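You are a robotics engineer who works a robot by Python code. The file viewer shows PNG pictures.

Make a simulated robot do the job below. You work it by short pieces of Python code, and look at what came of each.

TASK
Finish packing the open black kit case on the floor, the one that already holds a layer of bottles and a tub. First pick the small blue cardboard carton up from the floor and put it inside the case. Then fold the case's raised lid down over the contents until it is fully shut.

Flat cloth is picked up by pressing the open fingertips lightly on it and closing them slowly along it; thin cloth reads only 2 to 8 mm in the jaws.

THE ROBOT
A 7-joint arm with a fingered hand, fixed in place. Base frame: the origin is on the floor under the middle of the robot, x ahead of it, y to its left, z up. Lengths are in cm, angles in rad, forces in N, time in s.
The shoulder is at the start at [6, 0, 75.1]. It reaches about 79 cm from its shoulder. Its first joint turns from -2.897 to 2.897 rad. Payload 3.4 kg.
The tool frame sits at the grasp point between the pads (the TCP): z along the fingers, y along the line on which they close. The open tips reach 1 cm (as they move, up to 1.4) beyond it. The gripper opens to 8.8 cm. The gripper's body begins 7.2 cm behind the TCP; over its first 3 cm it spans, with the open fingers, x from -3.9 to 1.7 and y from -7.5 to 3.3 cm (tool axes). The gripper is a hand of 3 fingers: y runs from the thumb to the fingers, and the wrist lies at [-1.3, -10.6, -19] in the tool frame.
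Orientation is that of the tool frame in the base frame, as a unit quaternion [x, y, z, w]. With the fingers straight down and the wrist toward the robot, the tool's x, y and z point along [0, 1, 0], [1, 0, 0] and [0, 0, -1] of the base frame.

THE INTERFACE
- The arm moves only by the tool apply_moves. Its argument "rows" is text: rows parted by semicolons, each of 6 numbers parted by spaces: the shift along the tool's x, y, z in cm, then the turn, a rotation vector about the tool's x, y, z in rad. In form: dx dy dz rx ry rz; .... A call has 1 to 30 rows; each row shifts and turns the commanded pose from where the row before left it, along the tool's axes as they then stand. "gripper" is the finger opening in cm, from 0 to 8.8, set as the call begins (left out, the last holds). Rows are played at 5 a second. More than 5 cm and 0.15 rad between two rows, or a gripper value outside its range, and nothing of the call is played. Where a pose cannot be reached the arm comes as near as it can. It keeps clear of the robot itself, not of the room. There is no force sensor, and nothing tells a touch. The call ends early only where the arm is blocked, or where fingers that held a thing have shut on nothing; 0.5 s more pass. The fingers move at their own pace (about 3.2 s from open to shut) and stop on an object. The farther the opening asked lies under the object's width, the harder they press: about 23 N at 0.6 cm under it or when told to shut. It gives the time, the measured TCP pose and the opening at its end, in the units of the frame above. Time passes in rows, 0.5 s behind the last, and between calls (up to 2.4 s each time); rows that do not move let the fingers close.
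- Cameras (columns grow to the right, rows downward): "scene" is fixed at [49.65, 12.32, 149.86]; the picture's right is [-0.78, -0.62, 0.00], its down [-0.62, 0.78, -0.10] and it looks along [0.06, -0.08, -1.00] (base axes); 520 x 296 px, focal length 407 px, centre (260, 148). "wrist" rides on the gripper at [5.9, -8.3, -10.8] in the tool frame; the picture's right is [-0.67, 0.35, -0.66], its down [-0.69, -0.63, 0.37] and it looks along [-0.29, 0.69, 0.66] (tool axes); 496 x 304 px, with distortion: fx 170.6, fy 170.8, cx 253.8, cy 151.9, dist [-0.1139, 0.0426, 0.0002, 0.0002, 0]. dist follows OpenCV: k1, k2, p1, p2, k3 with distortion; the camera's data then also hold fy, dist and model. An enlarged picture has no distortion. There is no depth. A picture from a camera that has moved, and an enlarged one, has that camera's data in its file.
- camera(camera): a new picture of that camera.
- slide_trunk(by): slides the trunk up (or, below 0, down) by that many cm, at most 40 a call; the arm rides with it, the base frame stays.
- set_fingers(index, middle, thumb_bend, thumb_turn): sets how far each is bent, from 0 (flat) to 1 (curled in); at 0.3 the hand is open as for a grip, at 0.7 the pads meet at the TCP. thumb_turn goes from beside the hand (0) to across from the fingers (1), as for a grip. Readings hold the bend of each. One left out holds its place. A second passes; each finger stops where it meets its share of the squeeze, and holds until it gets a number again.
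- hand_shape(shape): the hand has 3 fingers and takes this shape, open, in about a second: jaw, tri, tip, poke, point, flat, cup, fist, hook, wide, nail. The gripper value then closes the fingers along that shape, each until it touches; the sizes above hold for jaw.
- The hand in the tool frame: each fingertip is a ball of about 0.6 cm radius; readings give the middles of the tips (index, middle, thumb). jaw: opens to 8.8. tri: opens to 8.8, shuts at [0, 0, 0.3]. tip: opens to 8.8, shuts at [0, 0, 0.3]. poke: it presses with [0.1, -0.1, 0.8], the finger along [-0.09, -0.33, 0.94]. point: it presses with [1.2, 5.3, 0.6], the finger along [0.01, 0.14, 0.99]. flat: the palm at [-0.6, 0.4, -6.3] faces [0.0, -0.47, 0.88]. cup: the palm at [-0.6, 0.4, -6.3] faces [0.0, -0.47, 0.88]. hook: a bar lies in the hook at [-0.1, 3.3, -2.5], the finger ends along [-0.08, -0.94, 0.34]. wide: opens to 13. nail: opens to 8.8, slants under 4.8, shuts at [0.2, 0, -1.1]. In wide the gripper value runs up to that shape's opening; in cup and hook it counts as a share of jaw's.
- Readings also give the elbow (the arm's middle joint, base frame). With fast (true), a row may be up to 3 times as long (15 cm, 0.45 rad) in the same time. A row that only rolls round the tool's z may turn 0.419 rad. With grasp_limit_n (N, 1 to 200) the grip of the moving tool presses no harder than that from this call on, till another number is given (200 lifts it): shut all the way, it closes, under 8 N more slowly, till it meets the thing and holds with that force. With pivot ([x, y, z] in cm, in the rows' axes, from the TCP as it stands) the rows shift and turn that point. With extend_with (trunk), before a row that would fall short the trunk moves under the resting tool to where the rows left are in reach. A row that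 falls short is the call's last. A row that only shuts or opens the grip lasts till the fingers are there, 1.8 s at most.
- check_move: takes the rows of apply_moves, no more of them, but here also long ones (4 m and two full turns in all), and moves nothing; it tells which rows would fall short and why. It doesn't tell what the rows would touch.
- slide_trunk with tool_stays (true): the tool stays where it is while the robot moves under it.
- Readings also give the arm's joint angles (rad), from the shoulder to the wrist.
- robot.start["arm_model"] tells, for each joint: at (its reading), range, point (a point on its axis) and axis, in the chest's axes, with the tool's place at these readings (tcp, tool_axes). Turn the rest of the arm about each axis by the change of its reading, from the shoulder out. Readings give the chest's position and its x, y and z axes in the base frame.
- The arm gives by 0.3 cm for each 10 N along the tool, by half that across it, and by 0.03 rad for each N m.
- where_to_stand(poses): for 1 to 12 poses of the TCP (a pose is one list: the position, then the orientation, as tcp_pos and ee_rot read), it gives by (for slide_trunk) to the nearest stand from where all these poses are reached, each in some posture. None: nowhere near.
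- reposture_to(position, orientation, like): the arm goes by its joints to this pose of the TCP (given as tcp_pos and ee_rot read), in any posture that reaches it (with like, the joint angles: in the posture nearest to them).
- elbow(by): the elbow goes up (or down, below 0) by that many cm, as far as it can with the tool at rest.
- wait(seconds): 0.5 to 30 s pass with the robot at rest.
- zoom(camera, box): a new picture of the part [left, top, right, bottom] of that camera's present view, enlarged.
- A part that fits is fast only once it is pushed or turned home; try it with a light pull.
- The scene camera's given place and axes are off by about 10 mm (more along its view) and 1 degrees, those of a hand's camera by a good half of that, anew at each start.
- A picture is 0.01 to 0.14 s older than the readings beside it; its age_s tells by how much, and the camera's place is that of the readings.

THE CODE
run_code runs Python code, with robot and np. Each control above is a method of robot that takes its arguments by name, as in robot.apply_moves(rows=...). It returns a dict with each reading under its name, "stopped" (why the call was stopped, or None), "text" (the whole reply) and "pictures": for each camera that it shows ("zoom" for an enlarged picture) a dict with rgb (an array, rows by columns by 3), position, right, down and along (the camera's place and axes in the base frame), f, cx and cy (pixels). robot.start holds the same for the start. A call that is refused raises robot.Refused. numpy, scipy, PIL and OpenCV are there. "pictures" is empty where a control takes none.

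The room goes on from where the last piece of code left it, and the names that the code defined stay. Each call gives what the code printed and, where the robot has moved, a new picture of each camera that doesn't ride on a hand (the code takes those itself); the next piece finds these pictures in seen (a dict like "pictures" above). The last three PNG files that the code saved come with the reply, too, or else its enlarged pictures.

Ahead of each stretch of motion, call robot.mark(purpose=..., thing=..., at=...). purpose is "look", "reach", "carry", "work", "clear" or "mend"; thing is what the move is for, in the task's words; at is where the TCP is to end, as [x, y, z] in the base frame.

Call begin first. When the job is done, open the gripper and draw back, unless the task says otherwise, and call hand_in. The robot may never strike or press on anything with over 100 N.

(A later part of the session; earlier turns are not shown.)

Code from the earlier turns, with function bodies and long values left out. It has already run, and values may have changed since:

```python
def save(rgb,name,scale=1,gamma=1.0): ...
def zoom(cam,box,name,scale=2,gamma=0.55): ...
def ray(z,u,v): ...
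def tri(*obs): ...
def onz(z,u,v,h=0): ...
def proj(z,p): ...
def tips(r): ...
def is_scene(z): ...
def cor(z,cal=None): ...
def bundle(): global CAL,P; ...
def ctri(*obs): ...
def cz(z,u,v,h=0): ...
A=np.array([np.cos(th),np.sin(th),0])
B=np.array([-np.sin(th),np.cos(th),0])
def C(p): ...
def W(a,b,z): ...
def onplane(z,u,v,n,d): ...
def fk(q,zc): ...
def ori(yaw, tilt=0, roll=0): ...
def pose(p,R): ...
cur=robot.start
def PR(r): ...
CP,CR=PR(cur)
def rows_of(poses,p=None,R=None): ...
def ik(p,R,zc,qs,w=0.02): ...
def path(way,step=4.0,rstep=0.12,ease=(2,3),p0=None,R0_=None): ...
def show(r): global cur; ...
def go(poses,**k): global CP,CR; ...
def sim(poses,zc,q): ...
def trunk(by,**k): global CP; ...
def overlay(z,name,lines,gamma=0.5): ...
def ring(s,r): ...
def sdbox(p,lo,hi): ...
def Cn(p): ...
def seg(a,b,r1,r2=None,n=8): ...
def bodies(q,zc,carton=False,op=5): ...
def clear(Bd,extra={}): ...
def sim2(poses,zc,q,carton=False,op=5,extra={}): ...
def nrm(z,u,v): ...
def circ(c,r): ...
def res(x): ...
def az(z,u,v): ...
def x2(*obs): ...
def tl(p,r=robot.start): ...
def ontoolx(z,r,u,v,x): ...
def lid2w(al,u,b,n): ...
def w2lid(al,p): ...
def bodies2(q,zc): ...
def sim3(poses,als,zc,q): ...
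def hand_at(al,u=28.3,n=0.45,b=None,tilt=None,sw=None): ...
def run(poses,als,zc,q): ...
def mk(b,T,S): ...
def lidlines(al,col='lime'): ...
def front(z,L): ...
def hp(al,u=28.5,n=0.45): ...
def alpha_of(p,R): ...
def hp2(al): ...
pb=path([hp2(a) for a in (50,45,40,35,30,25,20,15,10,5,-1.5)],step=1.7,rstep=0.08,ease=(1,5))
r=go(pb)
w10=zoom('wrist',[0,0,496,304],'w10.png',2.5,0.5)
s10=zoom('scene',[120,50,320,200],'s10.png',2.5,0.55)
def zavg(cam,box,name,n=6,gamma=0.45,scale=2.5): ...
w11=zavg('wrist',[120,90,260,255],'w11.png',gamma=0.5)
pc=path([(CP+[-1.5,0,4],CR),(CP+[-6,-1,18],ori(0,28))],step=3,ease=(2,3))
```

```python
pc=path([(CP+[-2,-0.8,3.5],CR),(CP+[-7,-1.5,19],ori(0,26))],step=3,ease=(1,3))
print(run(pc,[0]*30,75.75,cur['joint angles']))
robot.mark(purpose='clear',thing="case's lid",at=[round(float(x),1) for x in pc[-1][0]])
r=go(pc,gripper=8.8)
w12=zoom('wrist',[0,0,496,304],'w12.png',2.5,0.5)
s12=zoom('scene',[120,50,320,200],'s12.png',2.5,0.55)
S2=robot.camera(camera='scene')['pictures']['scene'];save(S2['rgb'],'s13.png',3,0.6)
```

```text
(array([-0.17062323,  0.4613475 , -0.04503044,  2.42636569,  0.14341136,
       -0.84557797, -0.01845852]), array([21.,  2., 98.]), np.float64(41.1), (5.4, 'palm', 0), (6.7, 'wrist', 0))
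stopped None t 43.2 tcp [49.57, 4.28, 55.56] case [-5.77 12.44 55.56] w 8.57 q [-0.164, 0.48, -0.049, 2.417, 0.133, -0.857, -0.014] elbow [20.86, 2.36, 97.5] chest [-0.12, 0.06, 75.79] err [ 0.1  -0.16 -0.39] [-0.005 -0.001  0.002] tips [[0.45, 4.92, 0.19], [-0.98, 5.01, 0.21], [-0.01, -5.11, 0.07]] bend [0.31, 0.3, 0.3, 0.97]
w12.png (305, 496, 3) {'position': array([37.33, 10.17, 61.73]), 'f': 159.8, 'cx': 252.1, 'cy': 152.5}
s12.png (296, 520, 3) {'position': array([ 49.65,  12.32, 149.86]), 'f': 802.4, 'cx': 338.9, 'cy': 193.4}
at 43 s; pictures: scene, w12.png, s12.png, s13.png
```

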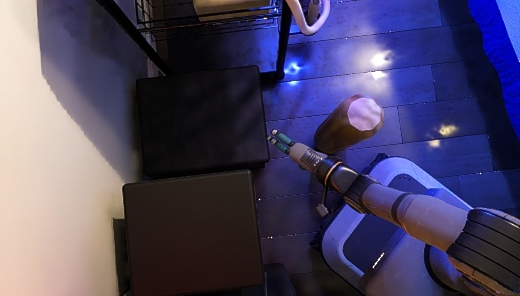

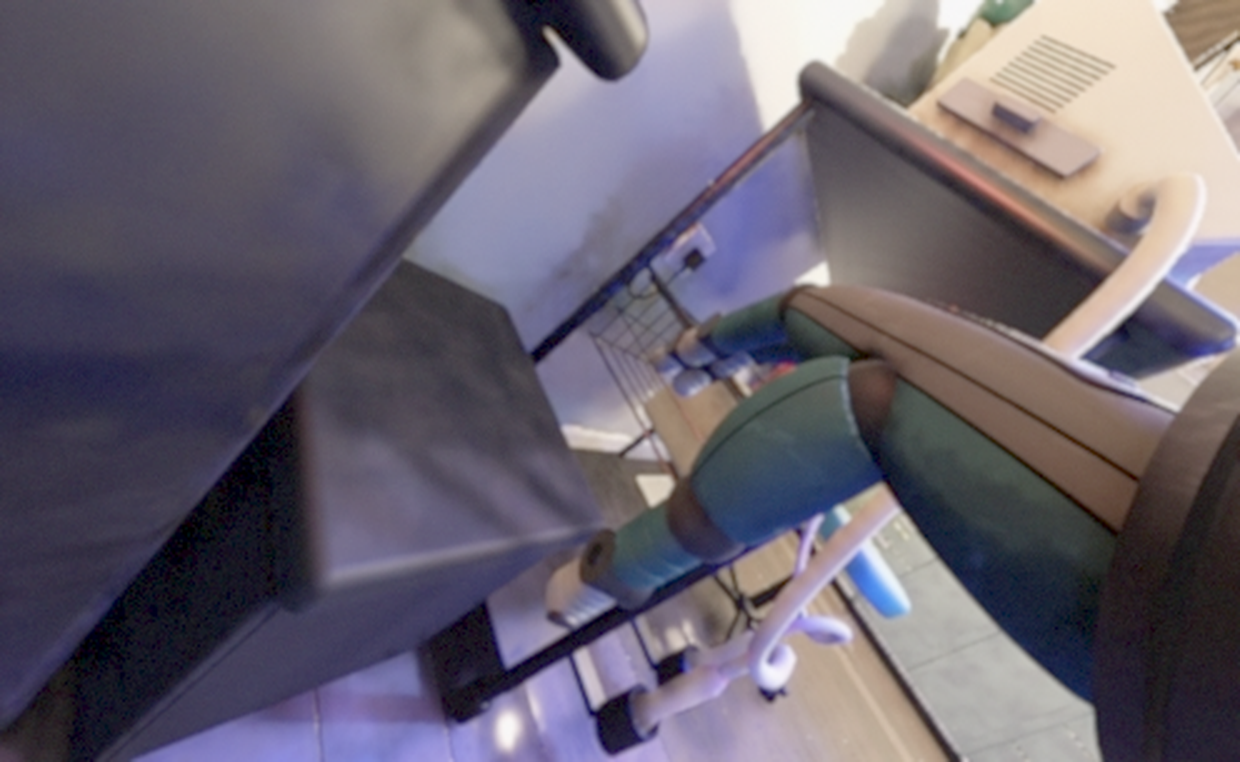

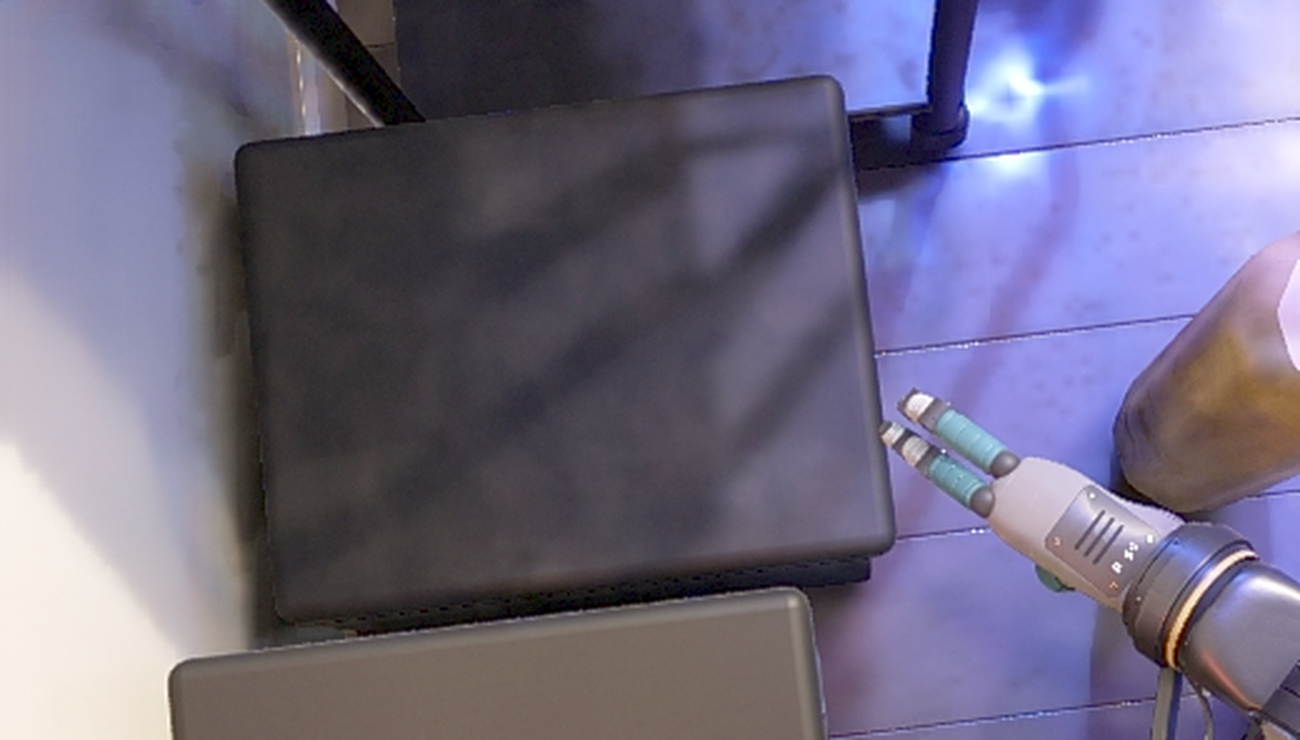

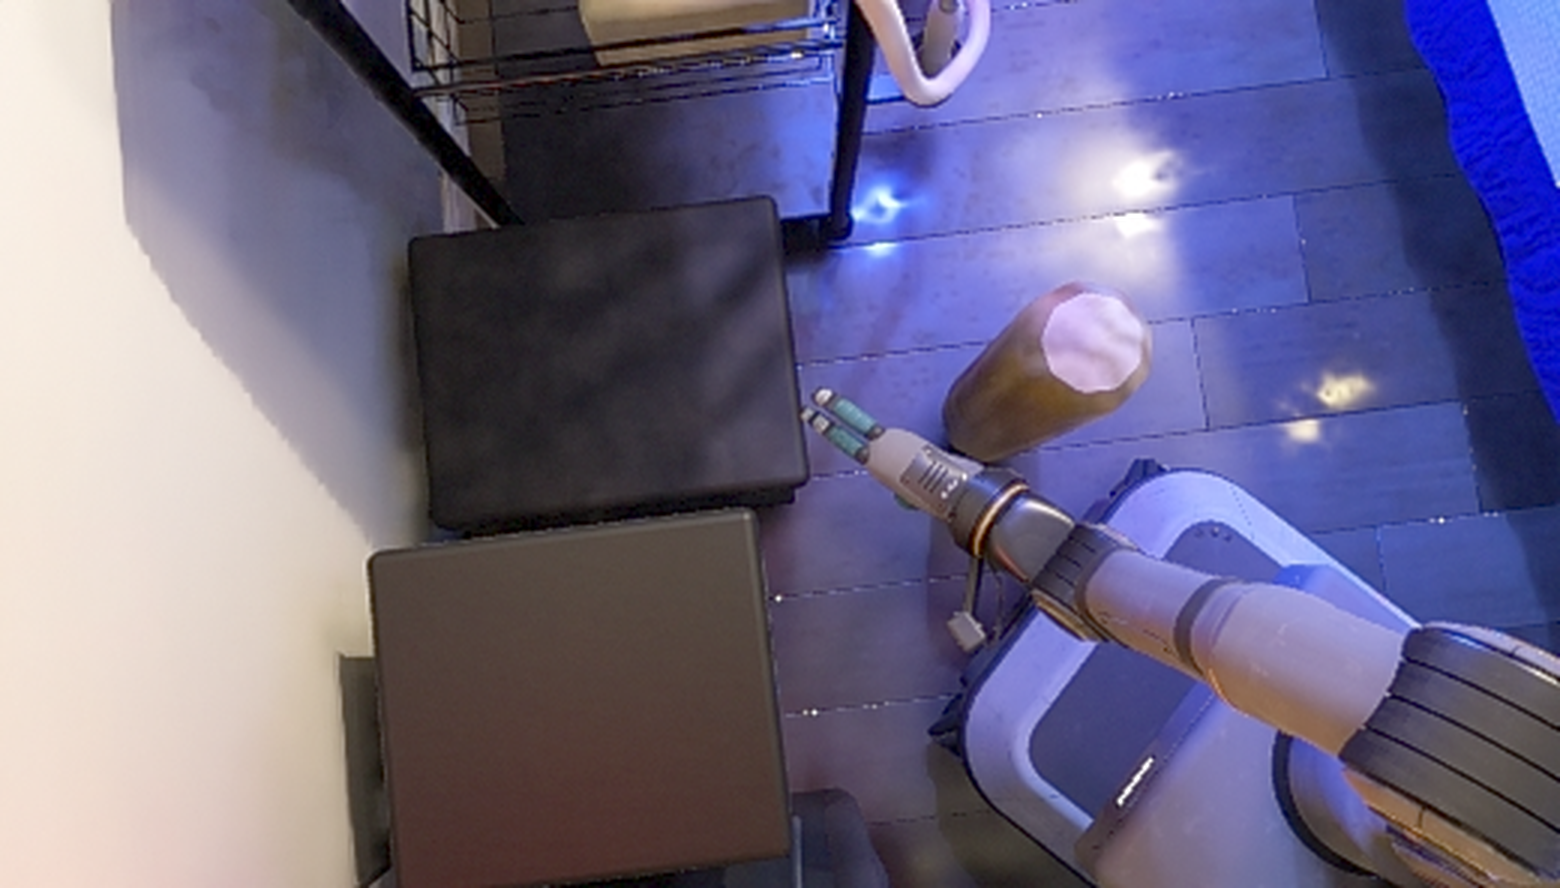

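Request:
hand_in()

```text
Handed in.
```

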